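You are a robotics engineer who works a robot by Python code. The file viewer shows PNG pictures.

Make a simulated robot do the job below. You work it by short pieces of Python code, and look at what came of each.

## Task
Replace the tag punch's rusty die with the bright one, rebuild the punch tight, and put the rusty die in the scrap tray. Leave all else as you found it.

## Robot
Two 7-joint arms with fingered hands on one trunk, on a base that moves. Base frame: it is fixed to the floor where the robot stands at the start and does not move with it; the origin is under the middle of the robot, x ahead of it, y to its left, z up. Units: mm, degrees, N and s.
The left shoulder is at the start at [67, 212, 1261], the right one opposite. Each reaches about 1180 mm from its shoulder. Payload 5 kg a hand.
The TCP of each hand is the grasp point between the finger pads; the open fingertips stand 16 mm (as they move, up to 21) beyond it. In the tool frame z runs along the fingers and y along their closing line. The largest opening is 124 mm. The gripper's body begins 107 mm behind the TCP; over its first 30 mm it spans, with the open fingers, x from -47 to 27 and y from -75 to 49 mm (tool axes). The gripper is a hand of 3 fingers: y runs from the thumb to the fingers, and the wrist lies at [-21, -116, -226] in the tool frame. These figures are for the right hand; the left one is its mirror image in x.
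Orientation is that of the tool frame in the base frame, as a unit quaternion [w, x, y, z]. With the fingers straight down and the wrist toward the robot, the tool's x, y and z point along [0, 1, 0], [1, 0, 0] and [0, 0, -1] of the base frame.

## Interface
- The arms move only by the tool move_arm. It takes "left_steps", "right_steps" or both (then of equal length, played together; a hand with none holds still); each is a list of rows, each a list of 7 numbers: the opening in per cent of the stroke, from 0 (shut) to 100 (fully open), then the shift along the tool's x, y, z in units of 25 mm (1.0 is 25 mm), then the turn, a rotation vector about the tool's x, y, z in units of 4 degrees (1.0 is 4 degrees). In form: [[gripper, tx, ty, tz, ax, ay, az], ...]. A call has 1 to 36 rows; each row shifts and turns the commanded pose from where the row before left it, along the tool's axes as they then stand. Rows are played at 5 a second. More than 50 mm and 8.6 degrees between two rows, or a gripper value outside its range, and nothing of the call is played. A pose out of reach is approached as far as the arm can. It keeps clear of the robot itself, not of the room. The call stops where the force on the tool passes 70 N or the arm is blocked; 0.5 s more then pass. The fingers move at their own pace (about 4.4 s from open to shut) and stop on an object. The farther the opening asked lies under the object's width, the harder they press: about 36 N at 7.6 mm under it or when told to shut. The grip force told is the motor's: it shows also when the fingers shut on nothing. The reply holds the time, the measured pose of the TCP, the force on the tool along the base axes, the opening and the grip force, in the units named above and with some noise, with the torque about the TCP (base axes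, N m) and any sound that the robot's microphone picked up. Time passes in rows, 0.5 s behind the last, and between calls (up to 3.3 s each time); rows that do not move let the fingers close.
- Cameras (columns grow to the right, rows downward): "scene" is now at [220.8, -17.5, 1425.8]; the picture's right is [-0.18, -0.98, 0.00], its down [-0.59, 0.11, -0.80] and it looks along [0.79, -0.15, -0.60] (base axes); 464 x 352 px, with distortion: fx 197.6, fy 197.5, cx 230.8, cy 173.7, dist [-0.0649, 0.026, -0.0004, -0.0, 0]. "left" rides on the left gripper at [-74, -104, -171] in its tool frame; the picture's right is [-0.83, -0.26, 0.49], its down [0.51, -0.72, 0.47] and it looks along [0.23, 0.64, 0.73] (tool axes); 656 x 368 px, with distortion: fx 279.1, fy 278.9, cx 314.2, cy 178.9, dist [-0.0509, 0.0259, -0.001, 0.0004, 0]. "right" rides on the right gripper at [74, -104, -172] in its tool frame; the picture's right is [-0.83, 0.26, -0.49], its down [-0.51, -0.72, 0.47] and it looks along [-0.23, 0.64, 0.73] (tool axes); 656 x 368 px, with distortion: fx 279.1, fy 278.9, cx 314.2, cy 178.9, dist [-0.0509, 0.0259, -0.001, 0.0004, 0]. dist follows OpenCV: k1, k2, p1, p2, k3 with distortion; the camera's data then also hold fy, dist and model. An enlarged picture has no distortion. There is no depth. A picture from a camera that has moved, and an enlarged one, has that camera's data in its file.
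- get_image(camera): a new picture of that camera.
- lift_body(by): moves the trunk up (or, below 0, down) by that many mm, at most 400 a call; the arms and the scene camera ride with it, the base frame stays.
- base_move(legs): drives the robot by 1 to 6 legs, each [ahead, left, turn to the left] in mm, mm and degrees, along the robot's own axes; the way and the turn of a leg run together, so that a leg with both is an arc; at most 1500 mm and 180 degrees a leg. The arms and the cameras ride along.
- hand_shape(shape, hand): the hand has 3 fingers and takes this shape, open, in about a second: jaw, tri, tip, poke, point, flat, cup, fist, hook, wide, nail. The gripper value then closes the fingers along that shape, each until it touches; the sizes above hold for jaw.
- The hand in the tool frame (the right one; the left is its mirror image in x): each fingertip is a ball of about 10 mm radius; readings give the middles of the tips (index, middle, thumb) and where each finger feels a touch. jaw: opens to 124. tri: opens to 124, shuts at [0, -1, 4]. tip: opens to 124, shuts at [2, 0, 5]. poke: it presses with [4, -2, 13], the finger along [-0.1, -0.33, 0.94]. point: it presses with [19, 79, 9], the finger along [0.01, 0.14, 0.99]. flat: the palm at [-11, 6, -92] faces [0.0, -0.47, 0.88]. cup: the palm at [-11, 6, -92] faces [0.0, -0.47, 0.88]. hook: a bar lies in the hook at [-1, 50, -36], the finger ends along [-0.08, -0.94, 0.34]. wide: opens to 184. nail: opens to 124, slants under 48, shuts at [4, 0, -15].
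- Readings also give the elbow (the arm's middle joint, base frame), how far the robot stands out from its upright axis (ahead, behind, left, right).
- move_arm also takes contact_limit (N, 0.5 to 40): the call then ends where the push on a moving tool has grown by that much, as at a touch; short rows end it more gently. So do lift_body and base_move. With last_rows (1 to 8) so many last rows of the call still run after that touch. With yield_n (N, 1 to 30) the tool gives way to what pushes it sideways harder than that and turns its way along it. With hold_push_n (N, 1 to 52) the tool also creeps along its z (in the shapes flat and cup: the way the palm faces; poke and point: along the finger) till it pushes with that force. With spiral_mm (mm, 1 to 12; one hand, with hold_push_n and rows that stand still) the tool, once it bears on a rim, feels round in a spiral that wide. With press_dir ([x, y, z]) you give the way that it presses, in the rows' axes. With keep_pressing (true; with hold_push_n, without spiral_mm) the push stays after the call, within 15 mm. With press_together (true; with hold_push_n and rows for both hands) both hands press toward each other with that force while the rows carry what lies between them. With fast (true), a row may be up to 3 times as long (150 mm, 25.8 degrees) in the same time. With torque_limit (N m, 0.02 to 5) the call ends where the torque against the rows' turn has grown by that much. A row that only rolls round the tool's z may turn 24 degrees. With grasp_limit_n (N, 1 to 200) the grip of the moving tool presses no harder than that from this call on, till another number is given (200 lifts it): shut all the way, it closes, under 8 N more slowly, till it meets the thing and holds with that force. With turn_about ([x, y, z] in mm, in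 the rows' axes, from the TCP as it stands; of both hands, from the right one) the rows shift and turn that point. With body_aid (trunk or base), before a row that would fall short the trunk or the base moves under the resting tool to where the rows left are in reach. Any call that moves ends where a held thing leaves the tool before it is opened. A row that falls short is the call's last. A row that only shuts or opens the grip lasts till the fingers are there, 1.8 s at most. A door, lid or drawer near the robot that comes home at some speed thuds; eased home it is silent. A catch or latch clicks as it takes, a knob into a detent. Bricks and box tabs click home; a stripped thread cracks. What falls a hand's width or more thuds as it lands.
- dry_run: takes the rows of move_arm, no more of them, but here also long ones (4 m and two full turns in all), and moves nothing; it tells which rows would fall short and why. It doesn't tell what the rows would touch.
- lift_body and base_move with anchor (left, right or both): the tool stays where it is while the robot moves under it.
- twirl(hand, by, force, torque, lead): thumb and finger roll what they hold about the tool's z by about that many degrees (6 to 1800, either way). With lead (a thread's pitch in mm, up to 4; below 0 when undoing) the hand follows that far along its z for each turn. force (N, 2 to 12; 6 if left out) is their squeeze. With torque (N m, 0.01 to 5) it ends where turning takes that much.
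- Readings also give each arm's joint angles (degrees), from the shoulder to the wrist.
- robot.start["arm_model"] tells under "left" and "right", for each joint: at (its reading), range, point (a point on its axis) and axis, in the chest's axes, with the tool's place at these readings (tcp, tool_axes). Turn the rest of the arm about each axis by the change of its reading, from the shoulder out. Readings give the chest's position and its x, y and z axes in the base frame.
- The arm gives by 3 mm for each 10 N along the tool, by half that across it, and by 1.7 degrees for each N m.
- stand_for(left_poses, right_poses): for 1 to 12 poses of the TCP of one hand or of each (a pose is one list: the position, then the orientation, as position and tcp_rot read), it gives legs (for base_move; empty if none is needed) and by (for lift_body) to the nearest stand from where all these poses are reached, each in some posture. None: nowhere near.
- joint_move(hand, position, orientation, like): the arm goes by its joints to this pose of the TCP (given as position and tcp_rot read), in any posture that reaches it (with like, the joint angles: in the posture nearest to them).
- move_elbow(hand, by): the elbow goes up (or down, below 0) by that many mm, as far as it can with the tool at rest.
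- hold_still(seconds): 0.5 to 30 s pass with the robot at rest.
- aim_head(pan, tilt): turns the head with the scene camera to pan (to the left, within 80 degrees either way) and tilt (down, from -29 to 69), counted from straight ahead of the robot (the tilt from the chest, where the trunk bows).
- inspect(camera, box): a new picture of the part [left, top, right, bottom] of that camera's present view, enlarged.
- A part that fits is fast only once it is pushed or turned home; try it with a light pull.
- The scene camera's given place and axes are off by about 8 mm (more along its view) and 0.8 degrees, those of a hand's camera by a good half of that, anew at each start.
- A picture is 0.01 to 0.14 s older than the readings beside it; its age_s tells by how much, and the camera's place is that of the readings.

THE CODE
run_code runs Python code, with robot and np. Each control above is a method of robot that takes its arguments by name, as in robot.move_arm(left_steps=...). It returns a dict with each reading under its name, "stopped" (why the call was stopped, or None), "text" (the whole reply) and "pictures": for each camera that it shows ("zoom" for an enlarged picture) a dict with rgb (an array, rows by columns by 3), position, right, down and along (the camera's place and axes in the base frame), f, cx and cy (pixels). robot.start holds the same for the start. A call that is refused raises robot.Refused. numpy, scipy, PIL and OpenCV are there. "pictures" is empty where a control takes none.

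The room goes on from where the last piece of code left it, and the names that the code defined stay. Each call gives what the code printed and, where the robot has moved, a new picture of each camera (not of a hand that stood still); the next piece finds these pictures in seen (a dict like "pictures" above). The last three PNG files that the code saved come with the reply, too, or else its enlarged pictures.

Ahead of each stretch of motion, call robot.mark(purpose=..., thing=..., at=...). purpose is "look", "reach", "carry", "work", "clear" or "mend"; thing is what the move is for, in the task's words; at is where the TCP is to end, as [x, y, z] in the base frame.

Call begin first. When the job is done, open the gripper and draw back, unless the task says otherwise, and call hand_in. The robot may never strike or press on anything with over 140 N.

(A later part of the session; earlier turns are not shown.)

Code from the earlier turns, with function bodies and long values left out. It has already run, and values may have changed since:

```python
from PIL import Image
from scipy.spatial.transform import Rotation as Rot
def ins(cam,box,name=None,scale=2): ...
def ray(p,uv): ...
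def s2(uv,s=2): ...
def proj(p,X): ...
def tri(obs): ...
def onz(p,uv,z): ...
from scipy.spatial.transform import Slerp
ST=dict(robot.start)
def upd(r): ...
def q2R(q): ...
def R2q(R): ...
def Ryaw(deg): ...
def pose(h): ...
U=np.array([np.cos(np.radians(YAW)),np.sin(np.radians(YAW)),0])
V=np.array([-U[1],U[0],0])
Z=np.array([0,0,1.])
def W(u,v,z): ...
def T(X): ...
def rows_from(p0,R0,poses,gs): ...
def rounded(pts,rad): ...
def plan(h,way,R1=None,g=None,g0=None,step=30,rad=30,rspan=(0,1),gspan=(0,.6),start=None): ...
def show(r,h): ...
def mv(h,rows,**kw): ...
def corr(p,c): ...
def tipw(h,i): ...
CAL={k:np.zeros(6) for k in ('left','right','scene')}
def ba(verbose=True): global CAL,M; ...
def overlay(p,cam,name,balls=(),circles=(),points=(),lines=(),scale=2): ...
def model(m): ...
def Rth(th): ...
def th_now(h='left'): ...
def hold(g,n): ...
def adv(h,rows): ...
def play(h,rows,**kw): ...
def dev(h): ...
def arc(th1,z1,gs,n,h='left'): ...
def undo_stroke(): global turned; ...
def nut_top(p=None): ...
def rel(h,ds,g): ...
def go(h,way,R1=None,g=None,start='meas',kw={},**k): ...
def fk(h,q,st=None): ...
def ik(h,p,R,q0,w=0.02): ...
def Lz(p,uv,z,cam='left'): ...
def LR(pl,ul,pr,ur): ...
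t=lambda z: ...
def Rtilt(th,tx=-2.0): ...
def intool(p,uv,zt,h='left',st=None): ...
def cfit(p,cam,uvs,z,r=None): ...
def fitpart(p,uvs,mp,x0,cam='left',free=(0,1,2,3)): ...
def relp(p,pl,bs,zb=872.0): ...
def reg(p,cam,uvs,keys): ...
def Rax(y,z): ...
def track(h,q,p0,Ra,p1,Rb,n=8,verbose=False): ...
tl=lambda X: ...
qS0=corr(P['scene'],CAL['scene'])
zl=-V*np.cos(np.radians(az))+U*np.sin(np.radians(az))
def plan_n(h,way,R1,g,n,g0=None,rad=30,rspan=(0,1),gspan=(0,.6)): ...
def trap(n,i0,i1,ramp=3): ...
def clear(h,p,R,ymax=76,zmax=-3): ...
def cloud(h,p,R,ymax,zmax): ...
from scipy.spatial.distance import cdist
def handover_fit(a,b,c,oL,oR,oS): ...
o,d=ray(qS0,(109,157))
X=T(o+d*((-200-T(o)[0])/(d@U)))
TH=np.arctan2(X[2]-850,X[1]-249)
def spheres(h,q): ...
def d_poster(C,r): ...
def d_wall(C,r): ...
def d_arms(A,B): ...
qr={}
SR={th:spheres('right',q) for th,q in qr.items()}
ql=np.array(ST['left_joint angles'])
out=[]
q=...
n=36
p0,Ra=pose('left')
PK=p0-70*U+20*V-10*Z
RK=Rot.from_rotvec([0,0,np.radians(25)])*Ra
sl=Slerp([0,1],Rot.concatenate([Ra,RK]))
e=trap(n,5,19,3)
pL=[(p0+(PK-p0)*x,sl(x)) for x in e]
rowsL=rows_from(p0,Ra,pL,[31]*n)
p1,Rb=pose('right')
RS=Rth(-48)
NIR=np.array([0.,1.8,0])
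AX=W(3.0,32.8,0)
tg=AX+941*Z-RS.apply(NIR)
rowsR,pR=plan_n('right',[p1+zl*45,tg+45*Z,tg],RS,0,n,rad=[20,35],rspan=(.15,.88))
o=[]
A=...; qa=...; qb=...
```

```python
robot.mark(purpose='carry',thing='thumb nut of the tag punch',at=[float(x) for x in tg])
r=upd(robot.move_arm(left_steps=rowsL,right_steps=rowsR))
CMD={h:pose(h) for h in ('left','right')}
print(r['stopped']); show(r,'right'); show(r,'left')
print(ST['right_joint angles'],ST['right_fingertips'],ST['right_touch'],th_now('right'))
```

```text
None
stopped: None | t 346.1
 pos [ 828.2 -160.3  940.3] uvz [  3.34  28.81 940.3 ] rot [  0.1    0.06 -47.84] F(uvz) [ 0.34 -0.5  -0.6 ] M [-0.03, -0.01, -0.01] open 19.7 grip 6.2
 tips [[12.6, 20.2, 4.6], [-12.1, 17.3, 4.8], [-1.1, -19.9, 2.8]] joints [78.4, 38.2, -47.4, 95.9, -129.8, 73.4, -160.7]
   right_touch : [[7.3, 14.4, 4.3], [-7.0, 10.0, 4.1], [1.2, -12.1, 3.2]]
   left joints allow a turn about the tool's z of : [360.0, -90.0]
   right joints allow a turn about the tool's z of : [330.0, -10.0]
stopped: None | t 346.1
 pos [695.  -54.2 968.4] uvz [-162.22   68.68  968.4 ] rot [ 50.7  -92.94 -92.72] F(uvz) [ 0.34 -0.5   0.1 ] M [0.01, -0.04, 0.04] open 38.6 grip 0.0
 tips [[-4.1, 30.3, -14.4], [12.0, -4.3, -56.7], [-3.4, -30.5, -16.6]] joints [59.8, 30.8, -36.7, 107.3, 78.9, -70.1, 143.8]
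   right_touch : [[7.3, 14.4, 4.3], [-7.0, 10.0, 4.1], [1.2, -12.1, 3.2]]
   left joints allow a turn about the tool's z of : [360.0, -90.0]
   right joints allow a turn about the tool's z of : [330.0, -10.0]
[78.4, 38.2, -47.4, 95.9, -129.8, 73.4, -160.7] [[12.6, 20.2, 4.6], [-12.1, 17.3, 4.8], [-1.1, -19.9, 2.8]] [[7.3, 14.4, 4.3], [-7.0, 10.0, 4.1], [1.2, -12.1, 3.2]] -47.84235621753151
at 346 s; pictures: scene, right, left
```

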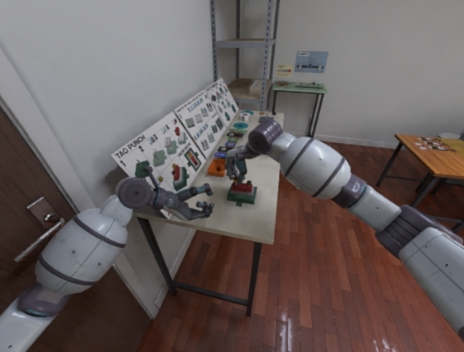

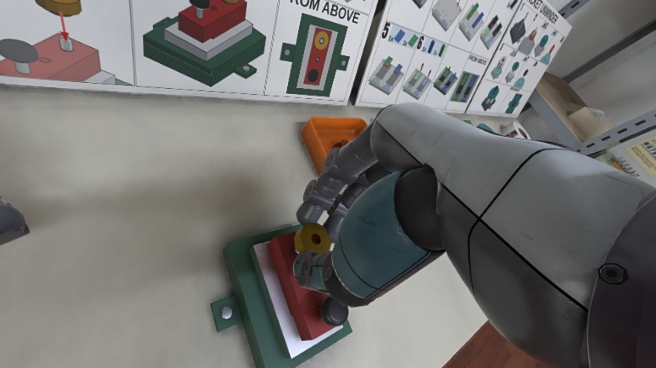

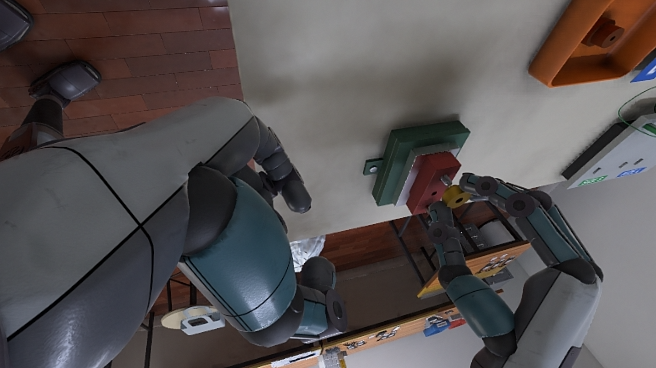

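```python
pL=ins('left',[415,160,495,220],'a.png')
pR=ins('right',[265,205,365,280],'b.png')
pS=ins('scene',[220,164,268,204],'c.png')
for p in (pL,pR,pS): print(p['rgb'].shape,p['f'],T(p['position']))
```

```text
(373, 656, 3) 1703.1 [-192.08  253.14 1072.6 ]
(373, 656, 3) 1371.3 [-121.37    3.54 1111.3 ]
(354, 464, 3) 1742.1 [-606.78  -98.13 1424.1 ]
at 346 s; pictures: a.png, b.png, c.png
```

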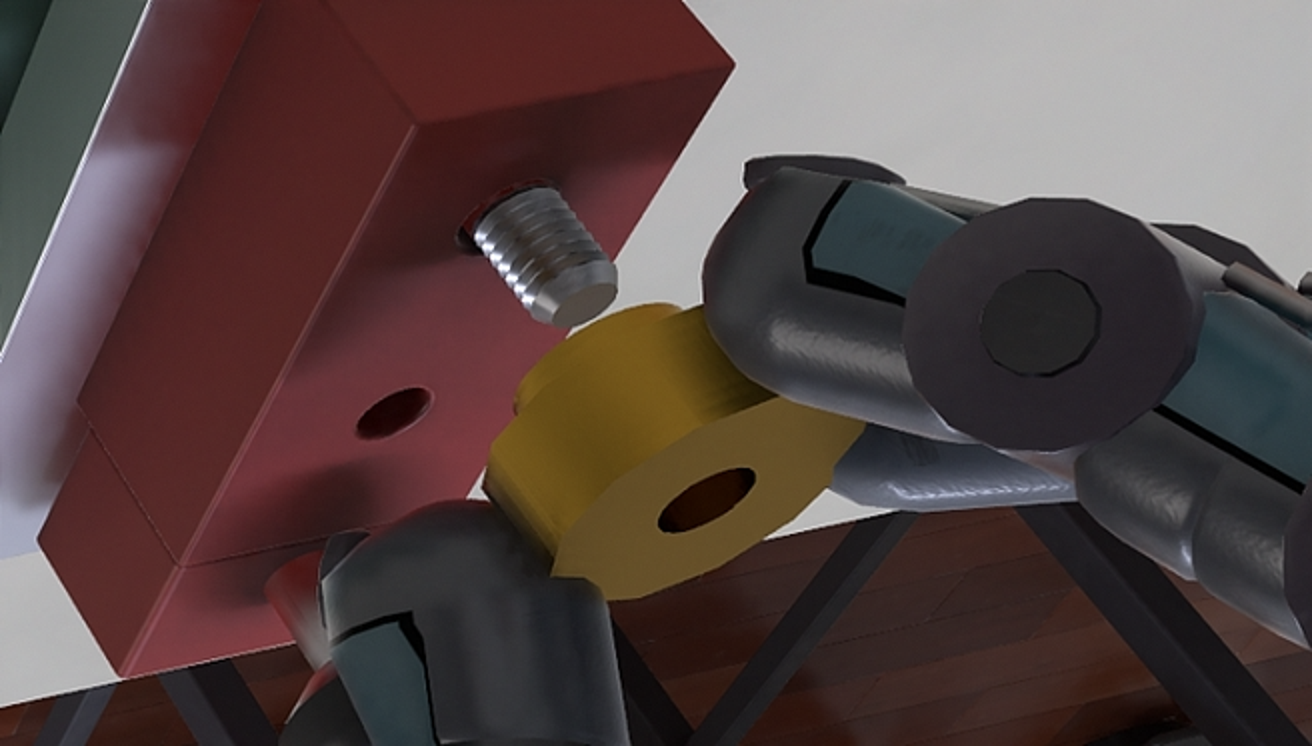

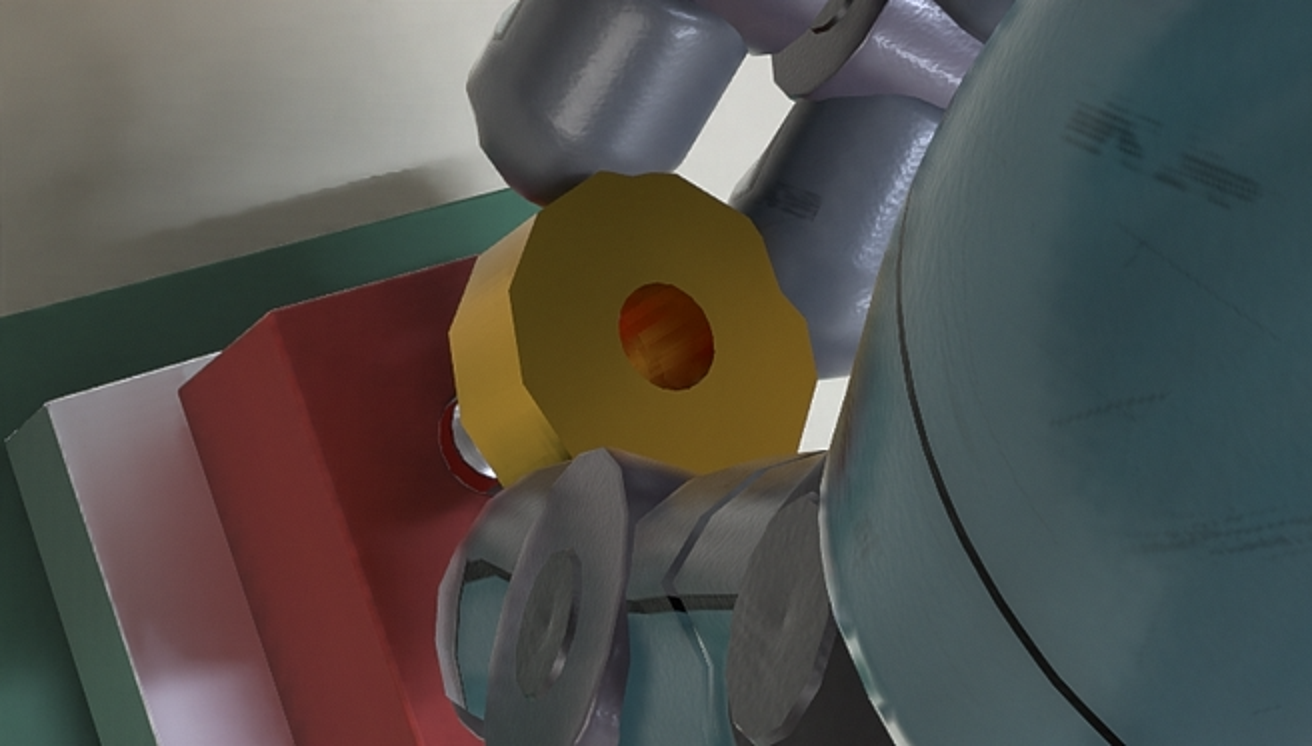

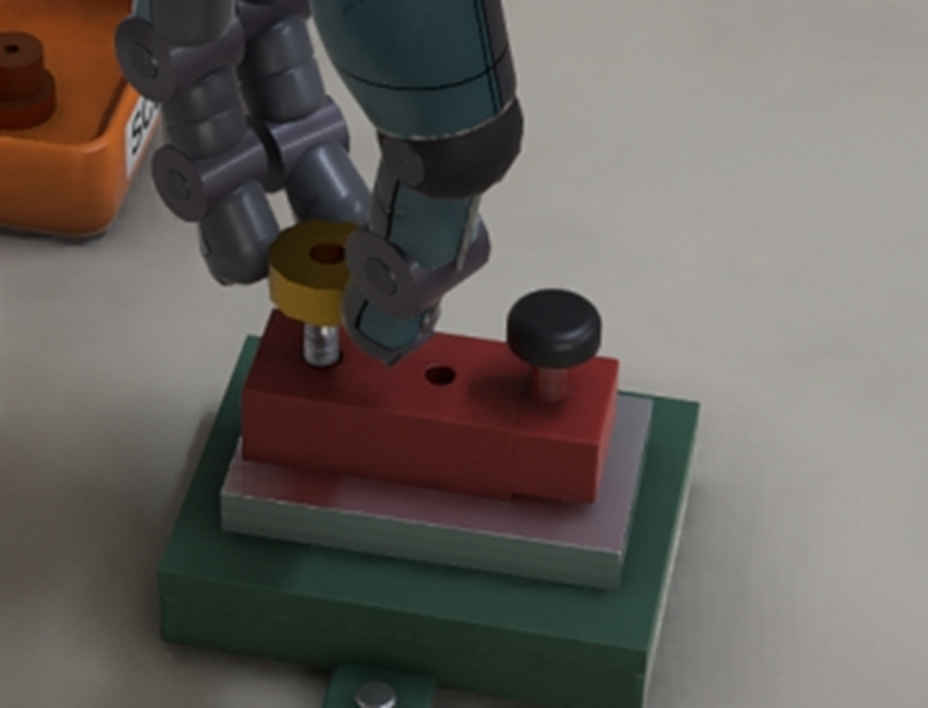

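```python
from scipy.optimize import least_squares
def regto(p,cam,uvs,Xs):
    q=dict(corr(p,CAL[cam])); ob=np.array([s2(u) for u in uvs]); d=(ob-proj(q,np.array(Xs))).mean(0)
    q['cx']=q['cx']+d[0]; q['cy']=q['cy']+d[1]; return q,d
SU,SV=3.1,32.7
qL,dL=regto(pL,'left',[(585,305)],[W(SU,SV,919.5)])
qR,dR=regto(pR,'right',[(482,443)],[W(SU,SV,907.5)])
qS,dS=regto(pS,'scene',[(322,357)],[W(SU,SV,907.5)])
print(dL,dR,dS)
print('left hole',proj(qL,W(SU,SV,907.5))*2,'dowel',proj(qL,W(3.2,4.7,907.5))*2, 'scene dowel',proj(qS,W(3.2,4.7,907.5))*2)
X,e=tri([(qL,s2((707,500))),(qR,s2((666,336))),(qS,s2((327,253)))]); print(T(X),e)
for a,b in (((qL,s2((707,500))),(qR,s2((666,336)))),((qL,s2((707,500))),(qS,s2((327,253))))):
    X2,e=tri([a,b]); print(T(X2),e)
P_,R_=pose('right'); print('pred',T(P_+R_.apply([0,1.8,0.7])), 'intool',intool(pR,(666,336),0.7,'right'))
from PIL import ImageDraw
def circ(u,v,z,r,n=36): return np.array([W(u+r*np.cos(a),v+r*np.sin(a),z) for a in np.linspace(0,2*np.pi,n+1)])
def drawc(p,q,cs,name):
    im=Image.fromarray(p['rgb']); im=im.resize((im.width*2,im.height*2),Image.BICUBIC); d=ImageDraw.Draw(im)
    for c,col in cs:
        uv=(proj(q,c)+.5)*2-.5; d.line([tuple(x) for x in uv],fill=col,width=1)
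    im.save(name)
n=T(X)
cs=[(circ(SU,SV,907.5,4.6),'cyan'),(circ(SU,SV,919.5,2.8),'cyan'),(circ(n[0],n[1],n[2],4.2),'lime'),(circ(n[0],n[1],n[2],14),'lime'),(circ(n[0],n[1],n[2]-10,14),'lime'),(circ(n[0],n[1],n[2]-15,8),'lime')]
drawc(pL,qL,cs,'a.png');drawc(pR,qR,cs,'b.png');drawc(pS,qS,cs,'c.png')
```

```text
[15.77  7.09] [-4.42  3.  ] [0.02 2.22]
left hole [[508.21 205.37]] dowel [[396.59 403.82]] scene dowel [[438.25 373.79]]
[  1.91  31.5  940.04] [0.1, 0.3, 0.4]
[  1.95  31.53 940.26] [0.2, 0.2]
[  1.71  31.47 940.02] [0.2, 0.2]
pred [  4.54  30.14 939.6 ] intool [3.06 0.8  0.7 ]
at 346 s; pictures: a.png, b.png, c.png
```

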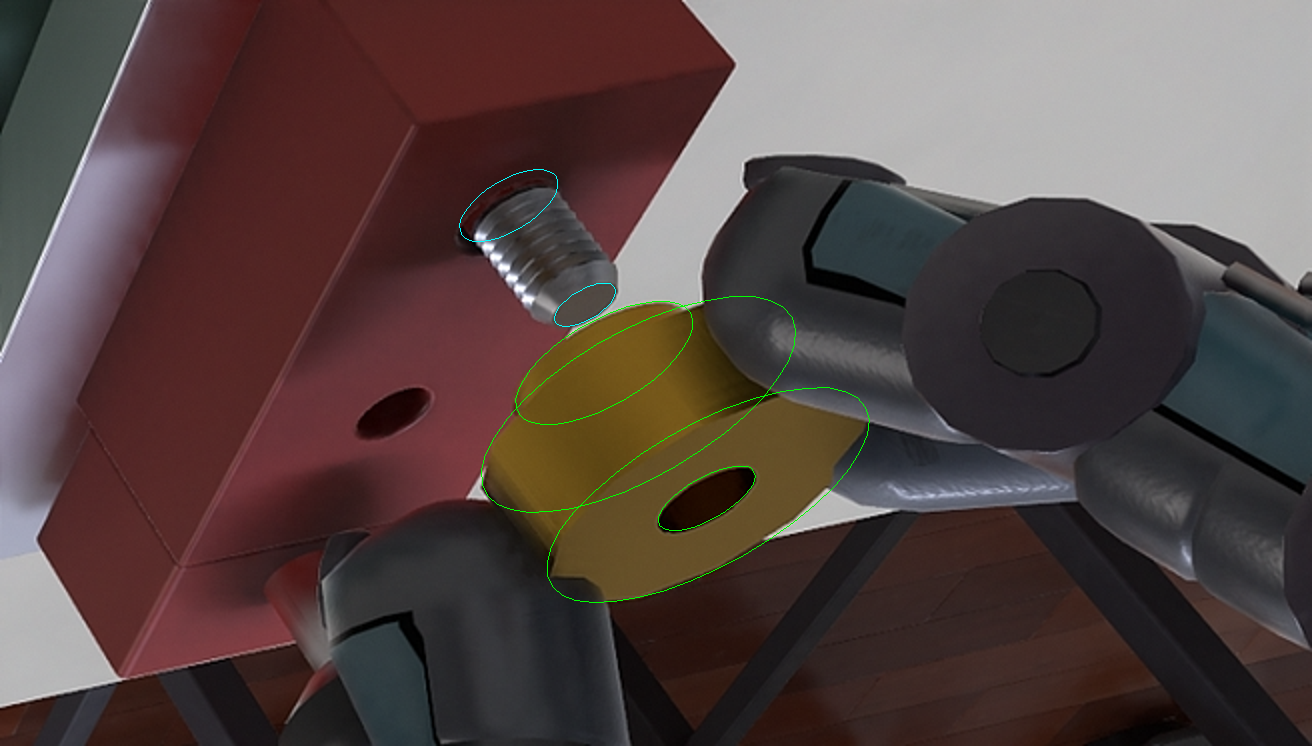

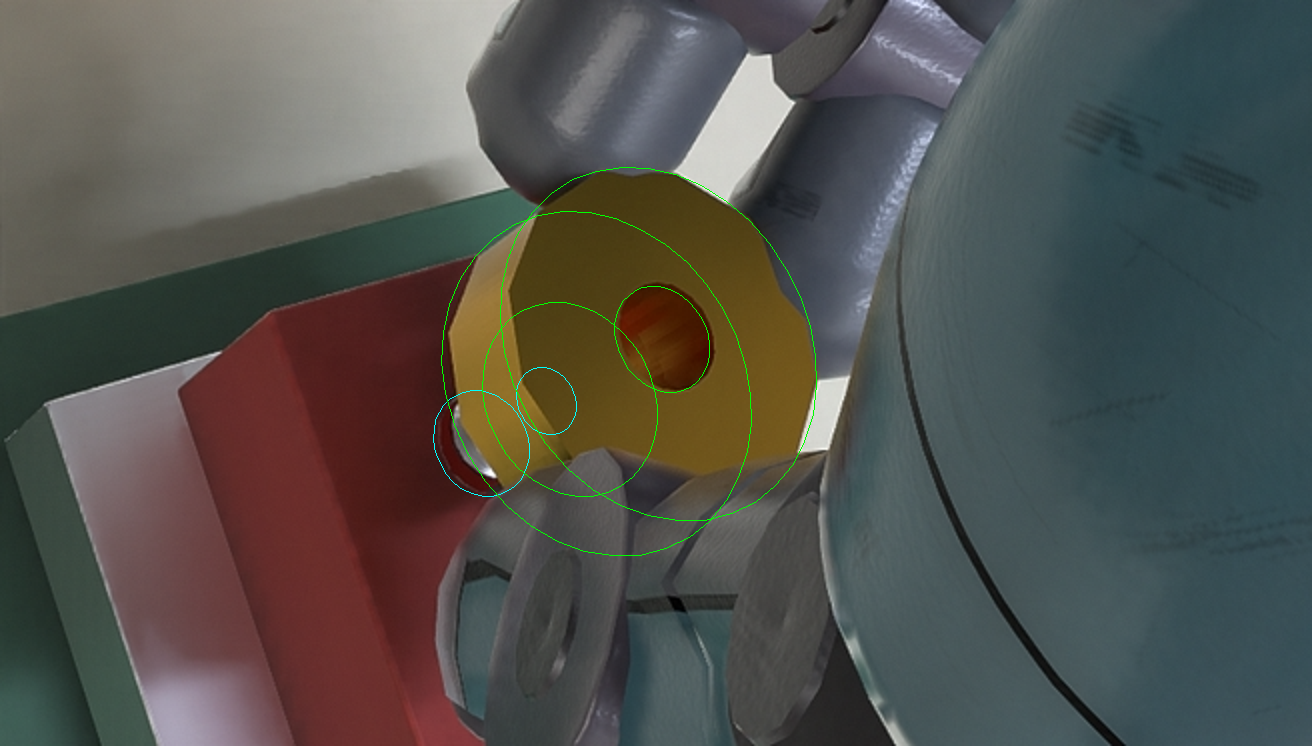

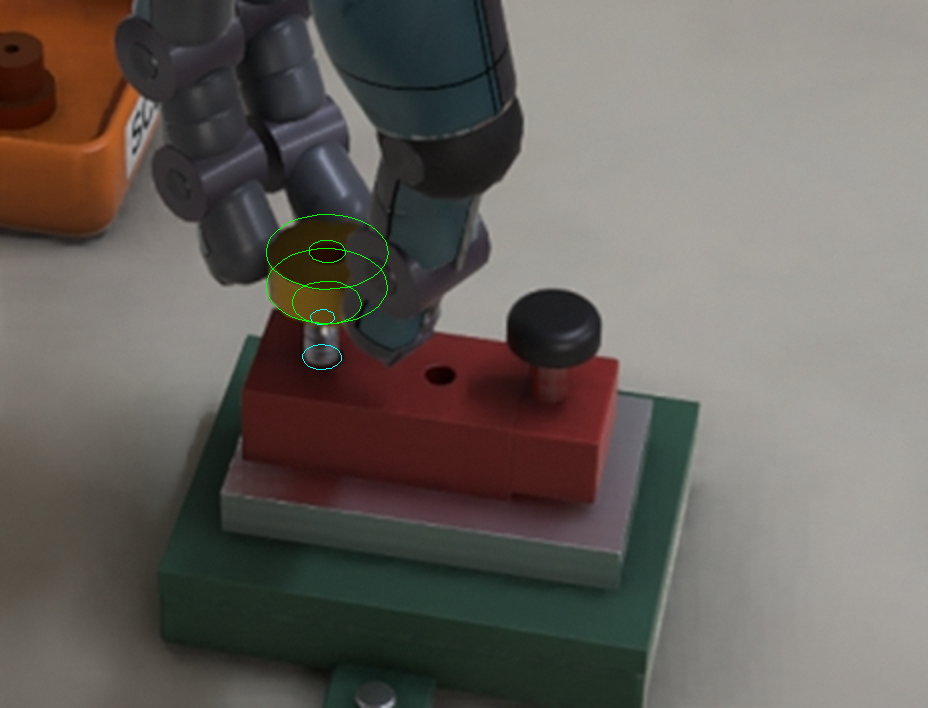

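```python
qL,dL=regto(pL,'left',[(585,305),(393,413)],[W(SU,SV,918.5),W(3.2,4.7,907.5)])
qR,dR=regto(pR,'right',[(486,441)],[W(SU,SV,907.5)])
qS,dS=regto(pS,'scene',[(322,357),(440,375)],[W(SU,SV,907.5),W(3.2,4.7,907.5)])
X,e=tri([(qL,s2((707,500))),(qR,s2((666,336))),(qS,s2((327,253)))]); n=T(X); print(n,e)
dxy=(SU-n[0])*U+(SV-n[1])*V
ds=[dxy*.35-0.6*Z,dxy*.4-1.2*Z,dxy*.25-1.6*Z,-1.8*Z,-1.8*Z,-1.6*Z,-1.4*Z,-1.0*Z,-1.0*Z,-0.8*Z]
end=pose('right')[0]+sum(ds)
robot.mark(purpose='carry',thing='thumb nut of the tag punch',at=[float(x) for x in end])
r=play('right',rel('right',ds,0)+hold(0,3),contact_limit=2.5); show(r,'right'); print(r.get('right_mean force'))
pL=ins('left',[410,155,490,215],'a.png')
pR=ins('right',[265,205,365,280],'b.png')
pS=ins('scene',[220,164,268,204],'c.png')
```

```text
[  2.17  31.68 939.49] [0.1, 0.1, 0.0]
stopped: stopped in row 10 (right hand): the force on the tool changed by as much as was asked; the commanded pose now lies on the row's line, as far along as the tool got | t 348.6
 pos [ 828.8 -158.6  928.9] uvz [  3.16  30.6  928.9 ] rot [  0.1    0.06 -48.  ] F(uvz) [ 0.92  0.87 -1.7 ] M [0.03, 0.0, -0.02] open 19.7 grip 5.4
 tips [[12.6, 20.2, 4.6], [-12.1, 17.3, 4.8], [-1.1, -19.9, 2.8]] joints [77.8, 38.0, -47.8, 95.4, -130.2, 72.4, -160.8]
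   right_touch : [[7.8, 14.0, 5.8], [-7.5, 10.6, 5.3], [0.5, -11.0, 2.6]]
   right joints allow a turn about the tool's z of : [330.0, -10.0]
   stopped in row 10 (right hand) : the force on the tool changed by as much as was asked; the commanded pose now lies on the row's line, as far along as the tool got
None
at 349 s; pictures: scene, right, a.png, b.png, c.png
```

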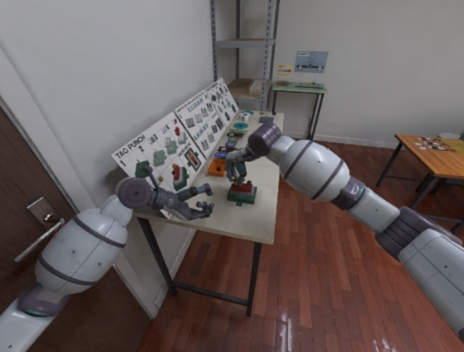

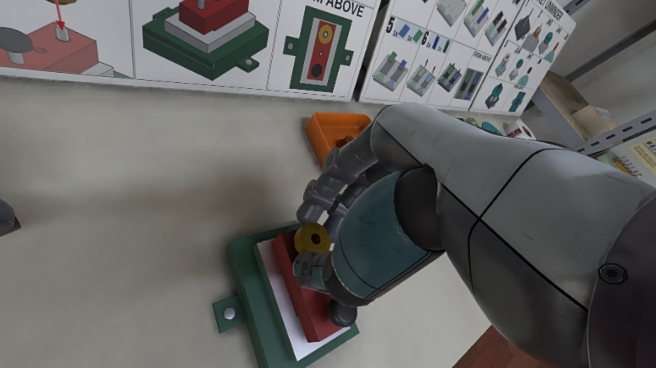

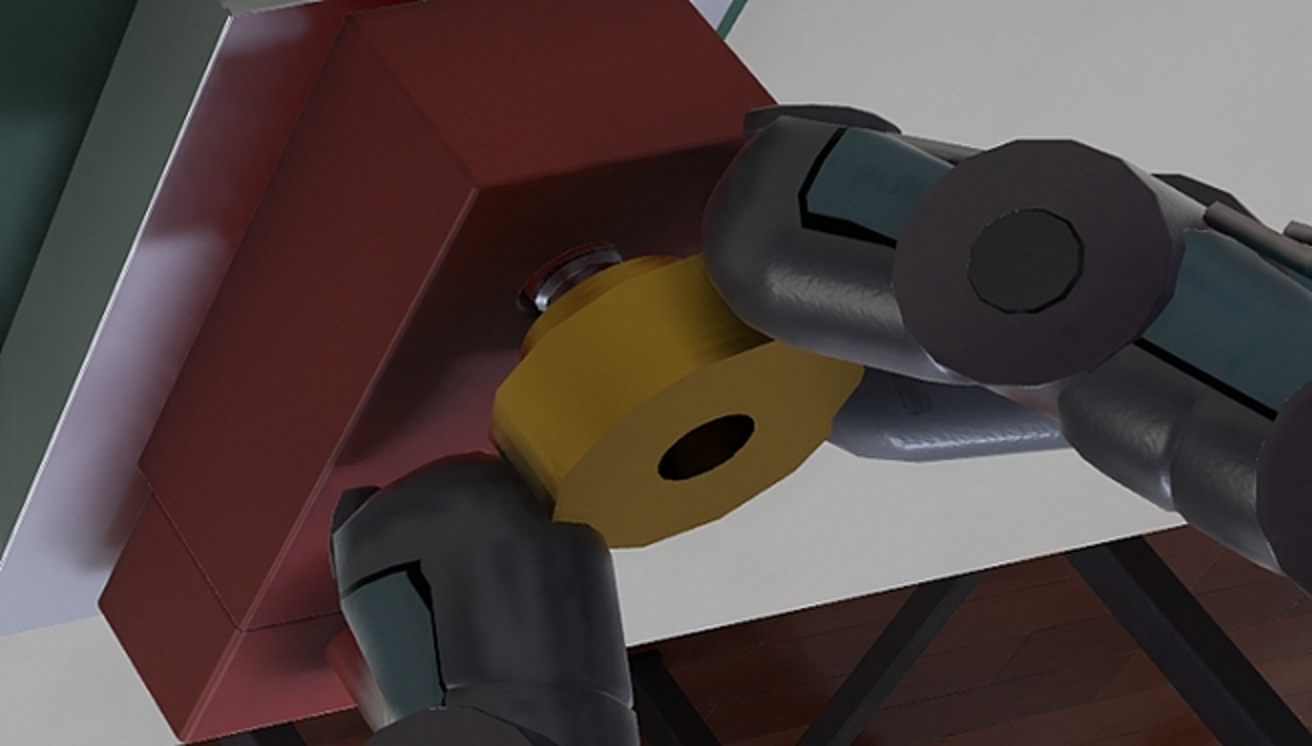

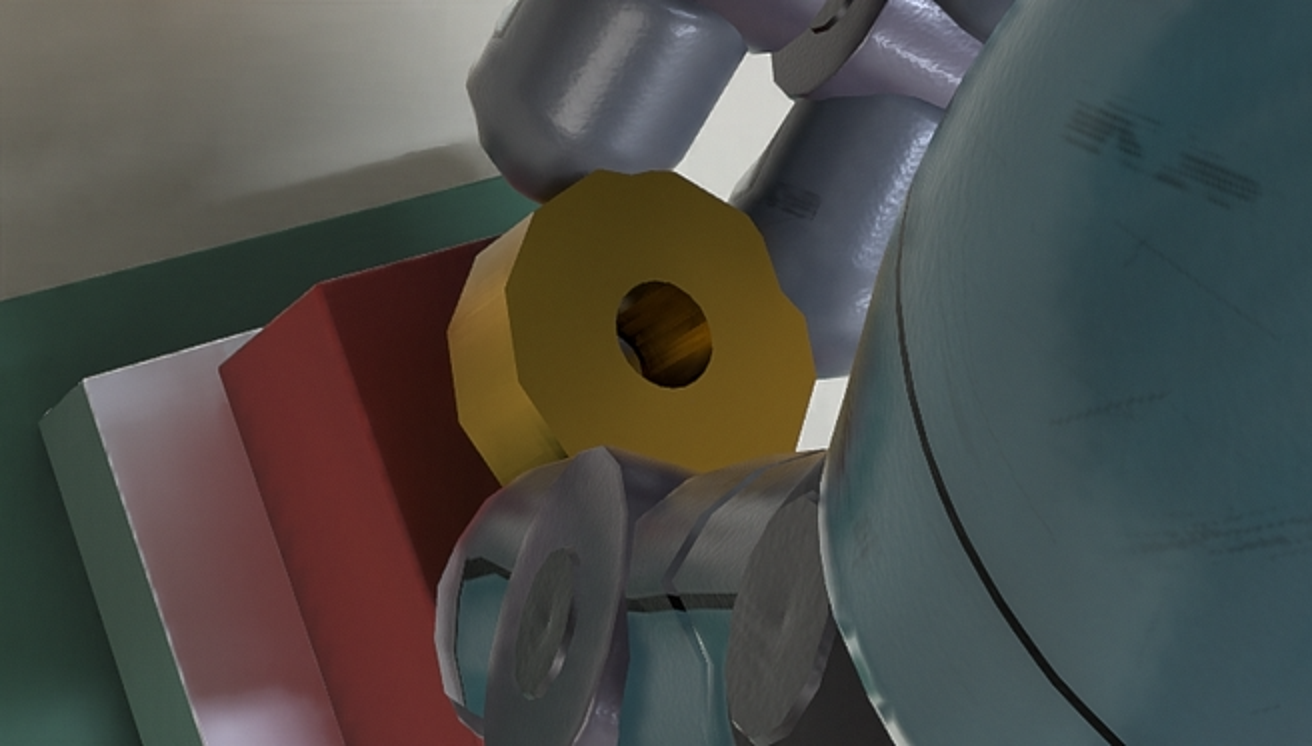

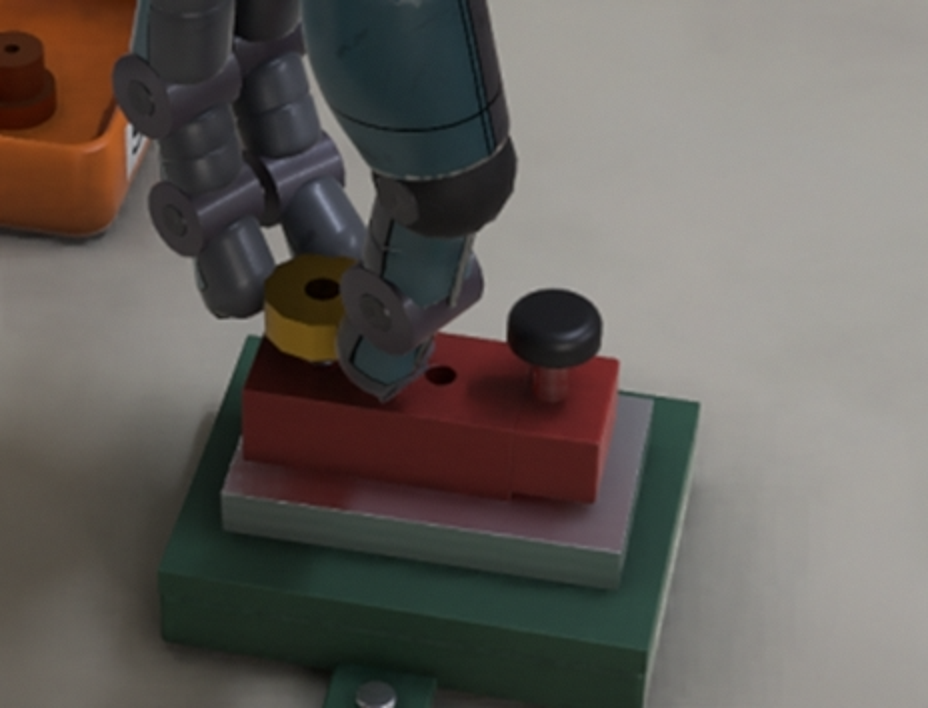

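```python
print([j['range'] for j in robot.start['arm_model']['right']['joints']] if 'joints' in robot.start['arm_model']['right'] else robot.start['arm_model']['right'])
d=robot.dry_run(right_steps=[[0,0,0,0,0,0,2.0]]*14); print(d['text'][:900])
```

```text
{'at': [53.15, 74.89, -16.89, 126.31, -118.05, 78.85, -139.85], 'range': [[-66.0, 170.0], [-23.0, 147.0], [-147.0, 147.0], [2.0, 144.0], [-164.0, 164.0], [-115.0, 115.0], [-172.0, 172.0]], 'point': [[20.0, -128.0, 0.0], [20.0, -211.7, 0.0], [49.9, -350.3, -22.4], [148.4, -670.9, -53.3], [244.9, -607.8, 36.0], [401.0, -417.8, 208.3], [449.7, -417.8, 182.8]], 'axis': [[0.0, -1.0, 0.0], [-0.5997, 0.0, -0.8002], [0.2086, -0.9654, -0.1563], [-0.565, -0.2494, 0.7865], [0.5198, 0.6327, 0.574], [-0.2998, 0.7643, -0.5709], [0.8854, 0.0, -0.4649]], 'slides': [False, False, False, False, False, False, False], 'tcp': [602.0, -396.5, 53.9], 'tool_axes': [[-0.0001, 1.0, 0.0], [0.9041, 0.0001, 0.4273], [0.4273, 0.0, -0.9041]]}
every row is in reach
right fingertips at the last pose, as now bent (base frame): [[842.0, -179.0, 924.0], [817.0, -176.0, 924.0], [829.0, -139.0, 926.0]]
at 349 s; pictures: scene
```

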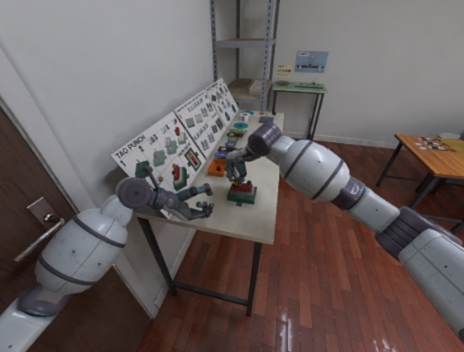

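```python
q=np.array(ST['right_joint angles']); p=pose('right')[0]; SL=spheres('left',np.array(ST['left_joint angles']))
ths=[-48,-30,-10,10,20,30,40,50]
for a,b in zip(ths[:-1],ths[1:]):
    print(b,end=''); q=track('right',q,p,Rth(a),p,Rth(b),n=4); print('      d_arms',round(d_arms(SL,spheres('right',q))))
qL,dL=regto(pL,'left',[(477,189),(243,631),(181,741)],[W(3.1-15,49,907.5)]*3)
print({k:T(v).round(1) for k,v in model(M).items()})
```

```text
-30   right [  77.   36.  -48.   98. -143.   80. -141.] maxerr 0.0 margin 16 elbow [-255. -435. 1028.] max v -435 wrist [ -86.  -46. 1154.]
      d_arms 66
-10   right [  77.   32.  -48.   99. -153.   92. -123.] maxerr 0.0 margin 11 elbow [-255. -405. 1017.] max v -405 wrist [-107.  -10. 1154.]
      d_arms 65
10   right [  77.   27.  -48.   96. -161.  104. -108.] maxerr 0.0 margin 3 elbow [-255. -365. 1010.] max v -365 wrist [-115.   30. 1154.]
      d_arms 76
20   right [  79.   25.  -50.   94. -163.  110.  -99.] maxerr 0.0 margin 1 elbow [-251. -347. 1015.] max v -347 wrist [-113.   50. 1154.]
      d_arms 72
30   right [  82.   25.  -54.   91. -160.  114.  -89.] maxerr 0.0 margin 1 elbow [-240. -336. 1035.] max v -334 wrist [-108.   70. 1154.]
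      d_arms 66
40   right [  93.   28.  -70.   87. -145.  114.  -70.] maxerr 0.0 margin 1 elbow [-209. -338. 1106.] max v -338 wrist [ -99.   89. 1154.]
      d_arms 74
50   right [ 101.   27.  -80.   83. -133.  114.  -57.] maxerr 0.0 margin 1 elbow [-196. -324. 1153.] max v -324 wrist [ -88.  106. 1154.]
      d_arms 78
{'nut': array([  3.2,  32.7, 921.7]), 'dow': array([  3.3,   4.7, 906.5]), 'die': array([-25.1, 205.6, 868.7]), 'bolt': array([-54.7,   4.2, 860. ]), 'bolt2': array([ 61.3,   4.4, 860. ]), 'b_nl': array([-41.5,  61.4, 872.2]), 'b_nr': array([-41.3, -53. , 872.2]), 'bb_nl': array([-41. ,  60.9, 849.7]), 'bb_nr': array([-40.8, -52.5, 849.7]), 'p_nl': array([-24.6,  50.6, 884.4]), 'p_nr': array([-24.4, -43.2, 884.4]), 'h_nl': array([-12.4,  48.4, 906.5]), 'h_nr': array([-12.2, -35.1, 906.5]), 'b_fl': array([ 47.9,  61.6, 872.2]), 'b_fr': array([ 48.1, -52.9, 872.2]), 'bb_fl': array([ 47.4,  61.1, 849.7]), 'bb_fr': array([ 47.6, -52.4, 849.7]), 'p_fl': array([ 31. ,  50.7, 884.4]), 'p_fr': array([ 31.2, -43.1, 884.4]), 'h_fl': array([ 18.7,  48.5, 906.5]), 'h_fr': array([ 18.9, -35. , 906.5])}
at 349 s; pictures: none, as the robot has not moved
```

```python
PIV=np.array([2.4,1.2,0.0])
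robot.mark(purpose='work',thing='thumb nut of the tag punch',at=[float(x) for x in pose('right')[0]])
w=np.ones(11); w[0]=w[-1]=.4; w[1]=w[-2]=.8; w=w/w.sum()*76
rows=[[0,0,0,0,0,0,float(a/4)] for a in w]+hold(0,2)
r=play('right',rows,hold_push_n=2.5,turn_about=[float(x) for x in PIV]); show(r,'right')
pL=ins('left',[410,155,490,215],'a.png')
pR=ins('right',[265,205,365,280],'b.png')
pS=ins('scene',[220,164,268,204],'c.png')
```

```text
stopped: None | t 351.4
 pos [ 827.3 -157.4  928. ] uvz [  1.3   31.06 928.  ] rot [-0.45 -0.15 28.38] F(uvz) [0.75 2.89 3.  ] M [0.04, -0.02, 0.04] open 20.4 grip 6.3
 tips [[12.6, 20.2, 4.6], [-12.1, 17.3, 4.8], [-1.1, -19.9, 2.8]] joints [79.9, 23.6, -50.7, 91.1, -164.3, 114.1, -92.6]
   left_mean force : [0.11, -0.02, -0.29]
   right_mean force : [2.14, 1.65, 2.46]
   right_touch : [[9.3, 14.1, 4.4], [-7.3, 10.9, 4.1], [0.9, -10.3, 2.9]]
   right joints allow a turn about the tool's z of : [260.0, -90.0]
at 351 s; pictures: scene, right, left, a.png, b.png, c.png
```

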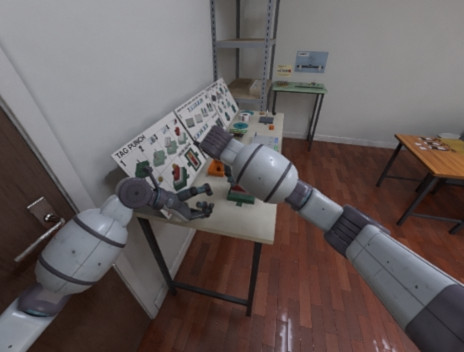

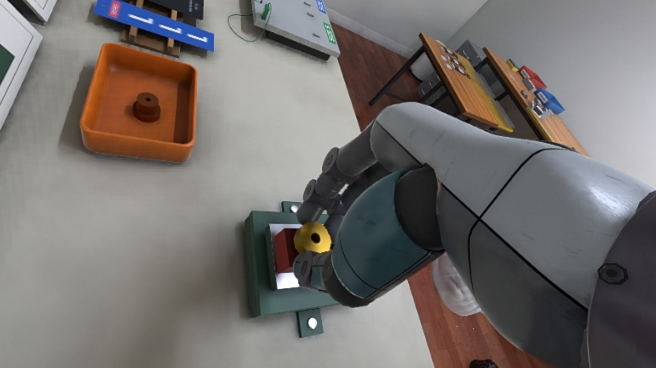

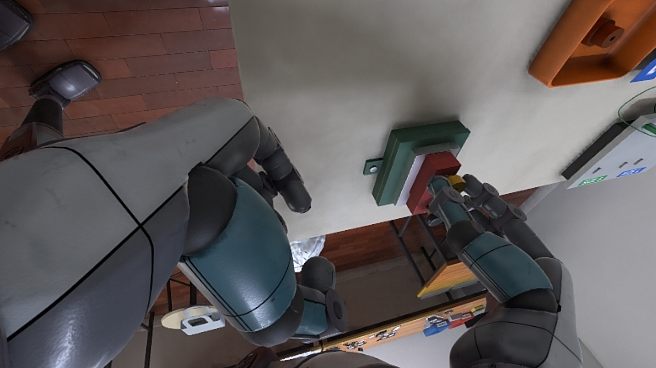

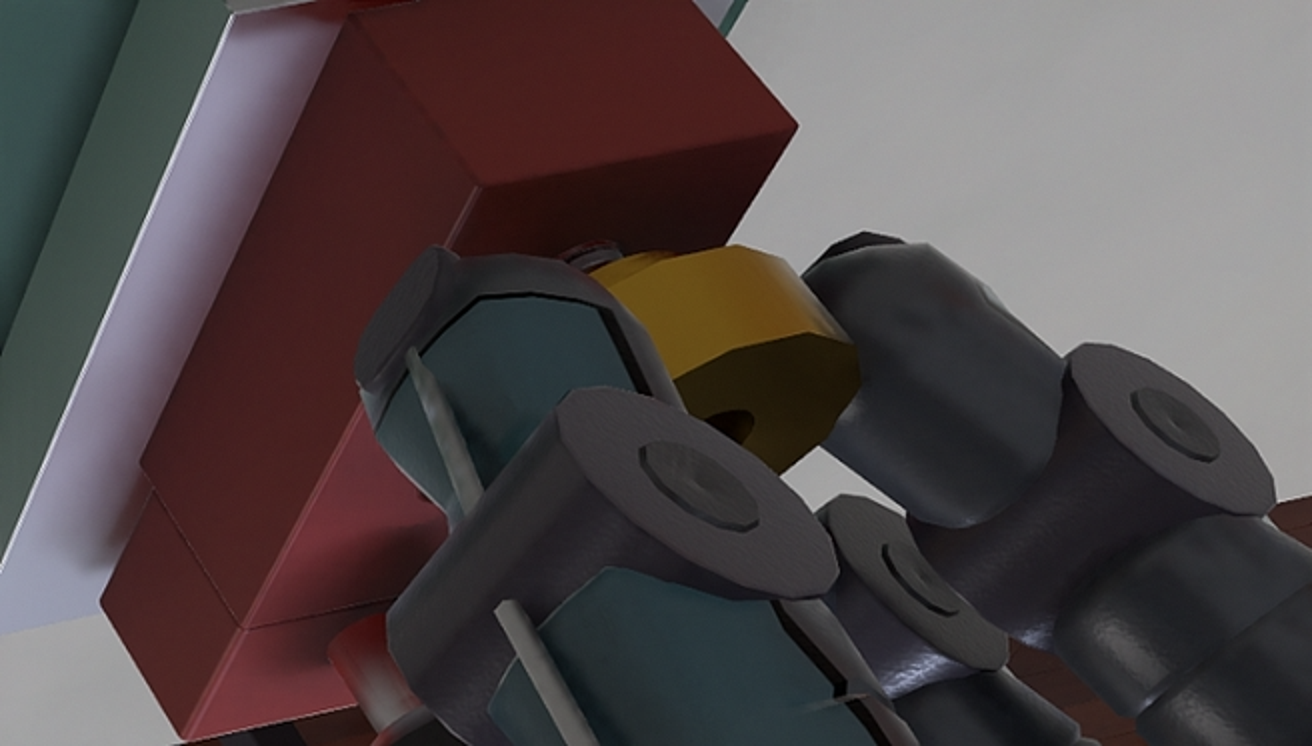

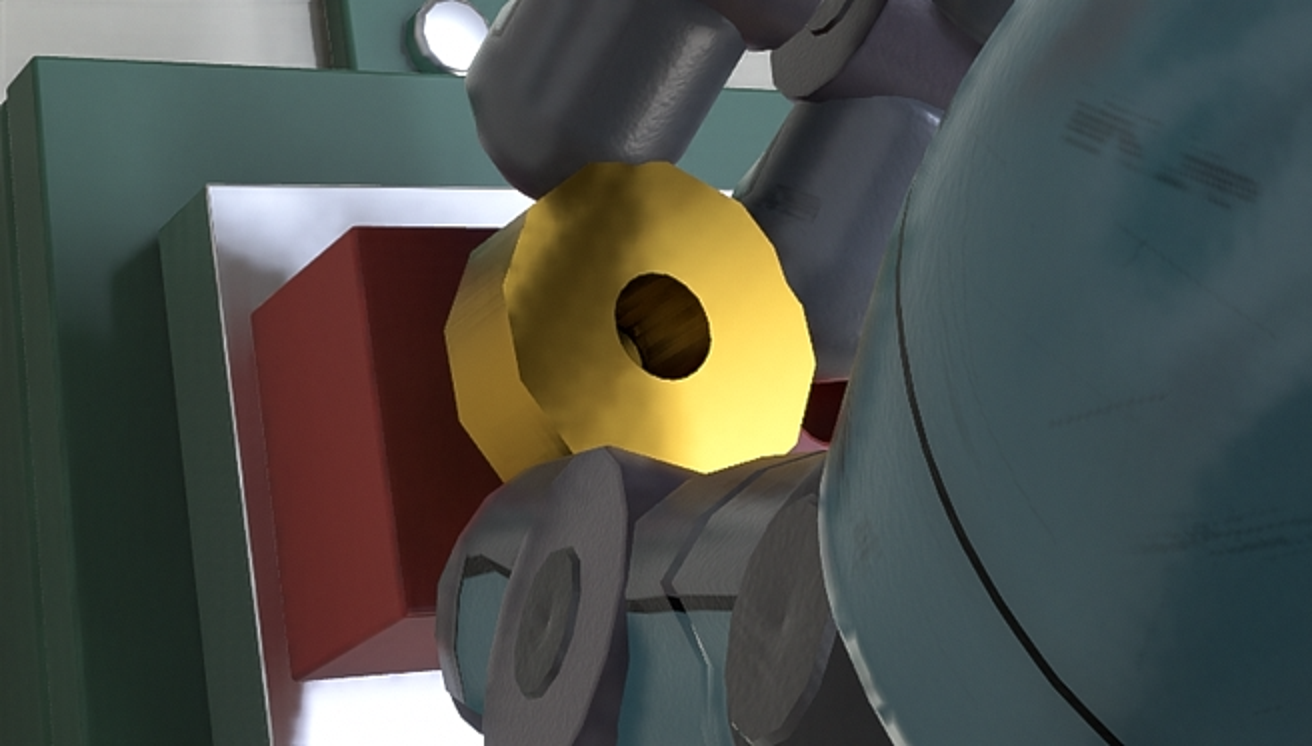

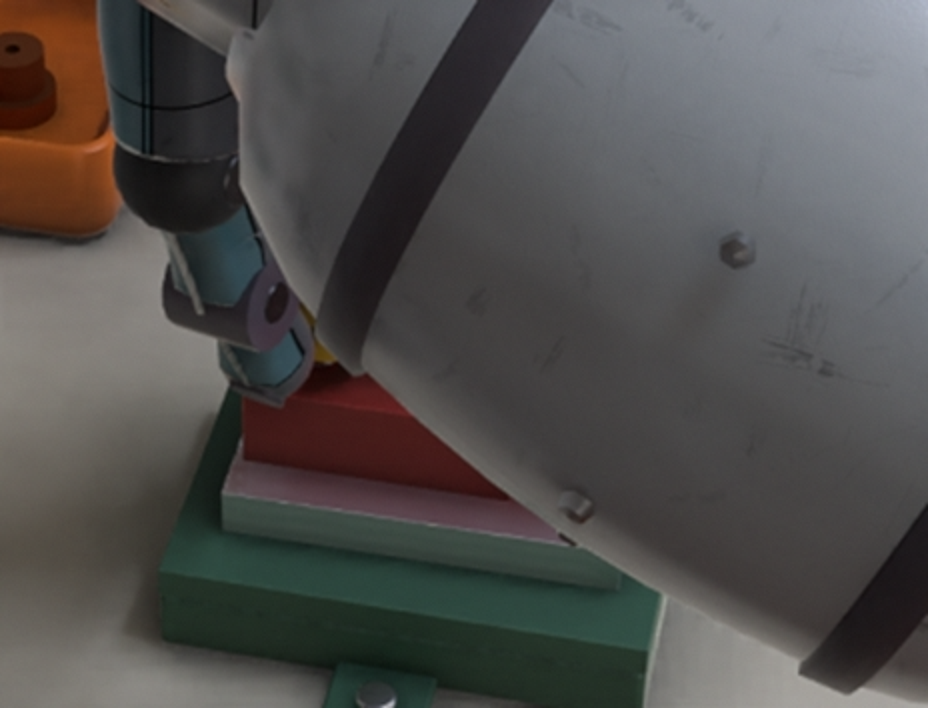

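```python
def cyc(back=80,fwd=80,up=0.0,down=0.28,gop=25,dxy=(0,0),nf=11):
    wb=np.array([8,15,19,18,13,7.]); wb=wb/wb.sum()*back
    rows=[[gop,0,0,0,0,0,0]]
    for i,a in enumerate(wb):
        s=[dxy[0]/25,dxy[1]/25,-up/25] if i==0 else [0,0,0]
        rows.append([gop,*map(float,s),0,0,float(-a/4)])
    rows.append([0,0,0,0,0,0,0])
    w=np.ones(nf); w[0]=w[-1]=.5; w[1]=w[-2]=.9; w=w/w.sum()
    rows+=[[0,0,0,float(down*x/25),0,0,float(fwd*x/4)] for x in w]
    return rows
rows=cyc(78,76,up=0.75,down=0.7,dxy=(0.4,0))+hold(0,2)
r=play('right',rows,turn_about=[float(x) for x in PIV],grasp_limit_n=8); show(r,'right')
TURN=76+76
pL=ins('left',[410,155,490,215],'a.png')
pR=ins('right',[265,205,365,280],'b.png')
```

```text
stopped: None | t 357.8
 pos [ 827.5 -157.9  927.9] uvz [  1.69  30.69 927.9 ] rot [-0.33 -0.35 26.35] F(uvz) [ 2.58 -0.56 -0.1 ] M [-0.03, -0.05, 0.06] open 19.5 grip 7.9
 tips [[12.8, 19.1, 5.1], [-13.0, 17.0, 4.9], [-0.5, -21.1, 2.2]] joints [96.2, 31.5, -75.6, 91.7, -142.7, 105.1, -77.5]
   left_mean force : [-0.11, -0.14, 0.31]
   right_mean force : [1.91, -2.12, 0.76]
   right_touch : [[10.3, 12.3, 4.4], [-7.8, 11.2, 5.3], [3.7, -12.9, 2.8]]
   right joints allow a turn about the tool's z of : [260.0, -90.0]
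at 358 s; pictures: scene, left, a.png, b.png
```

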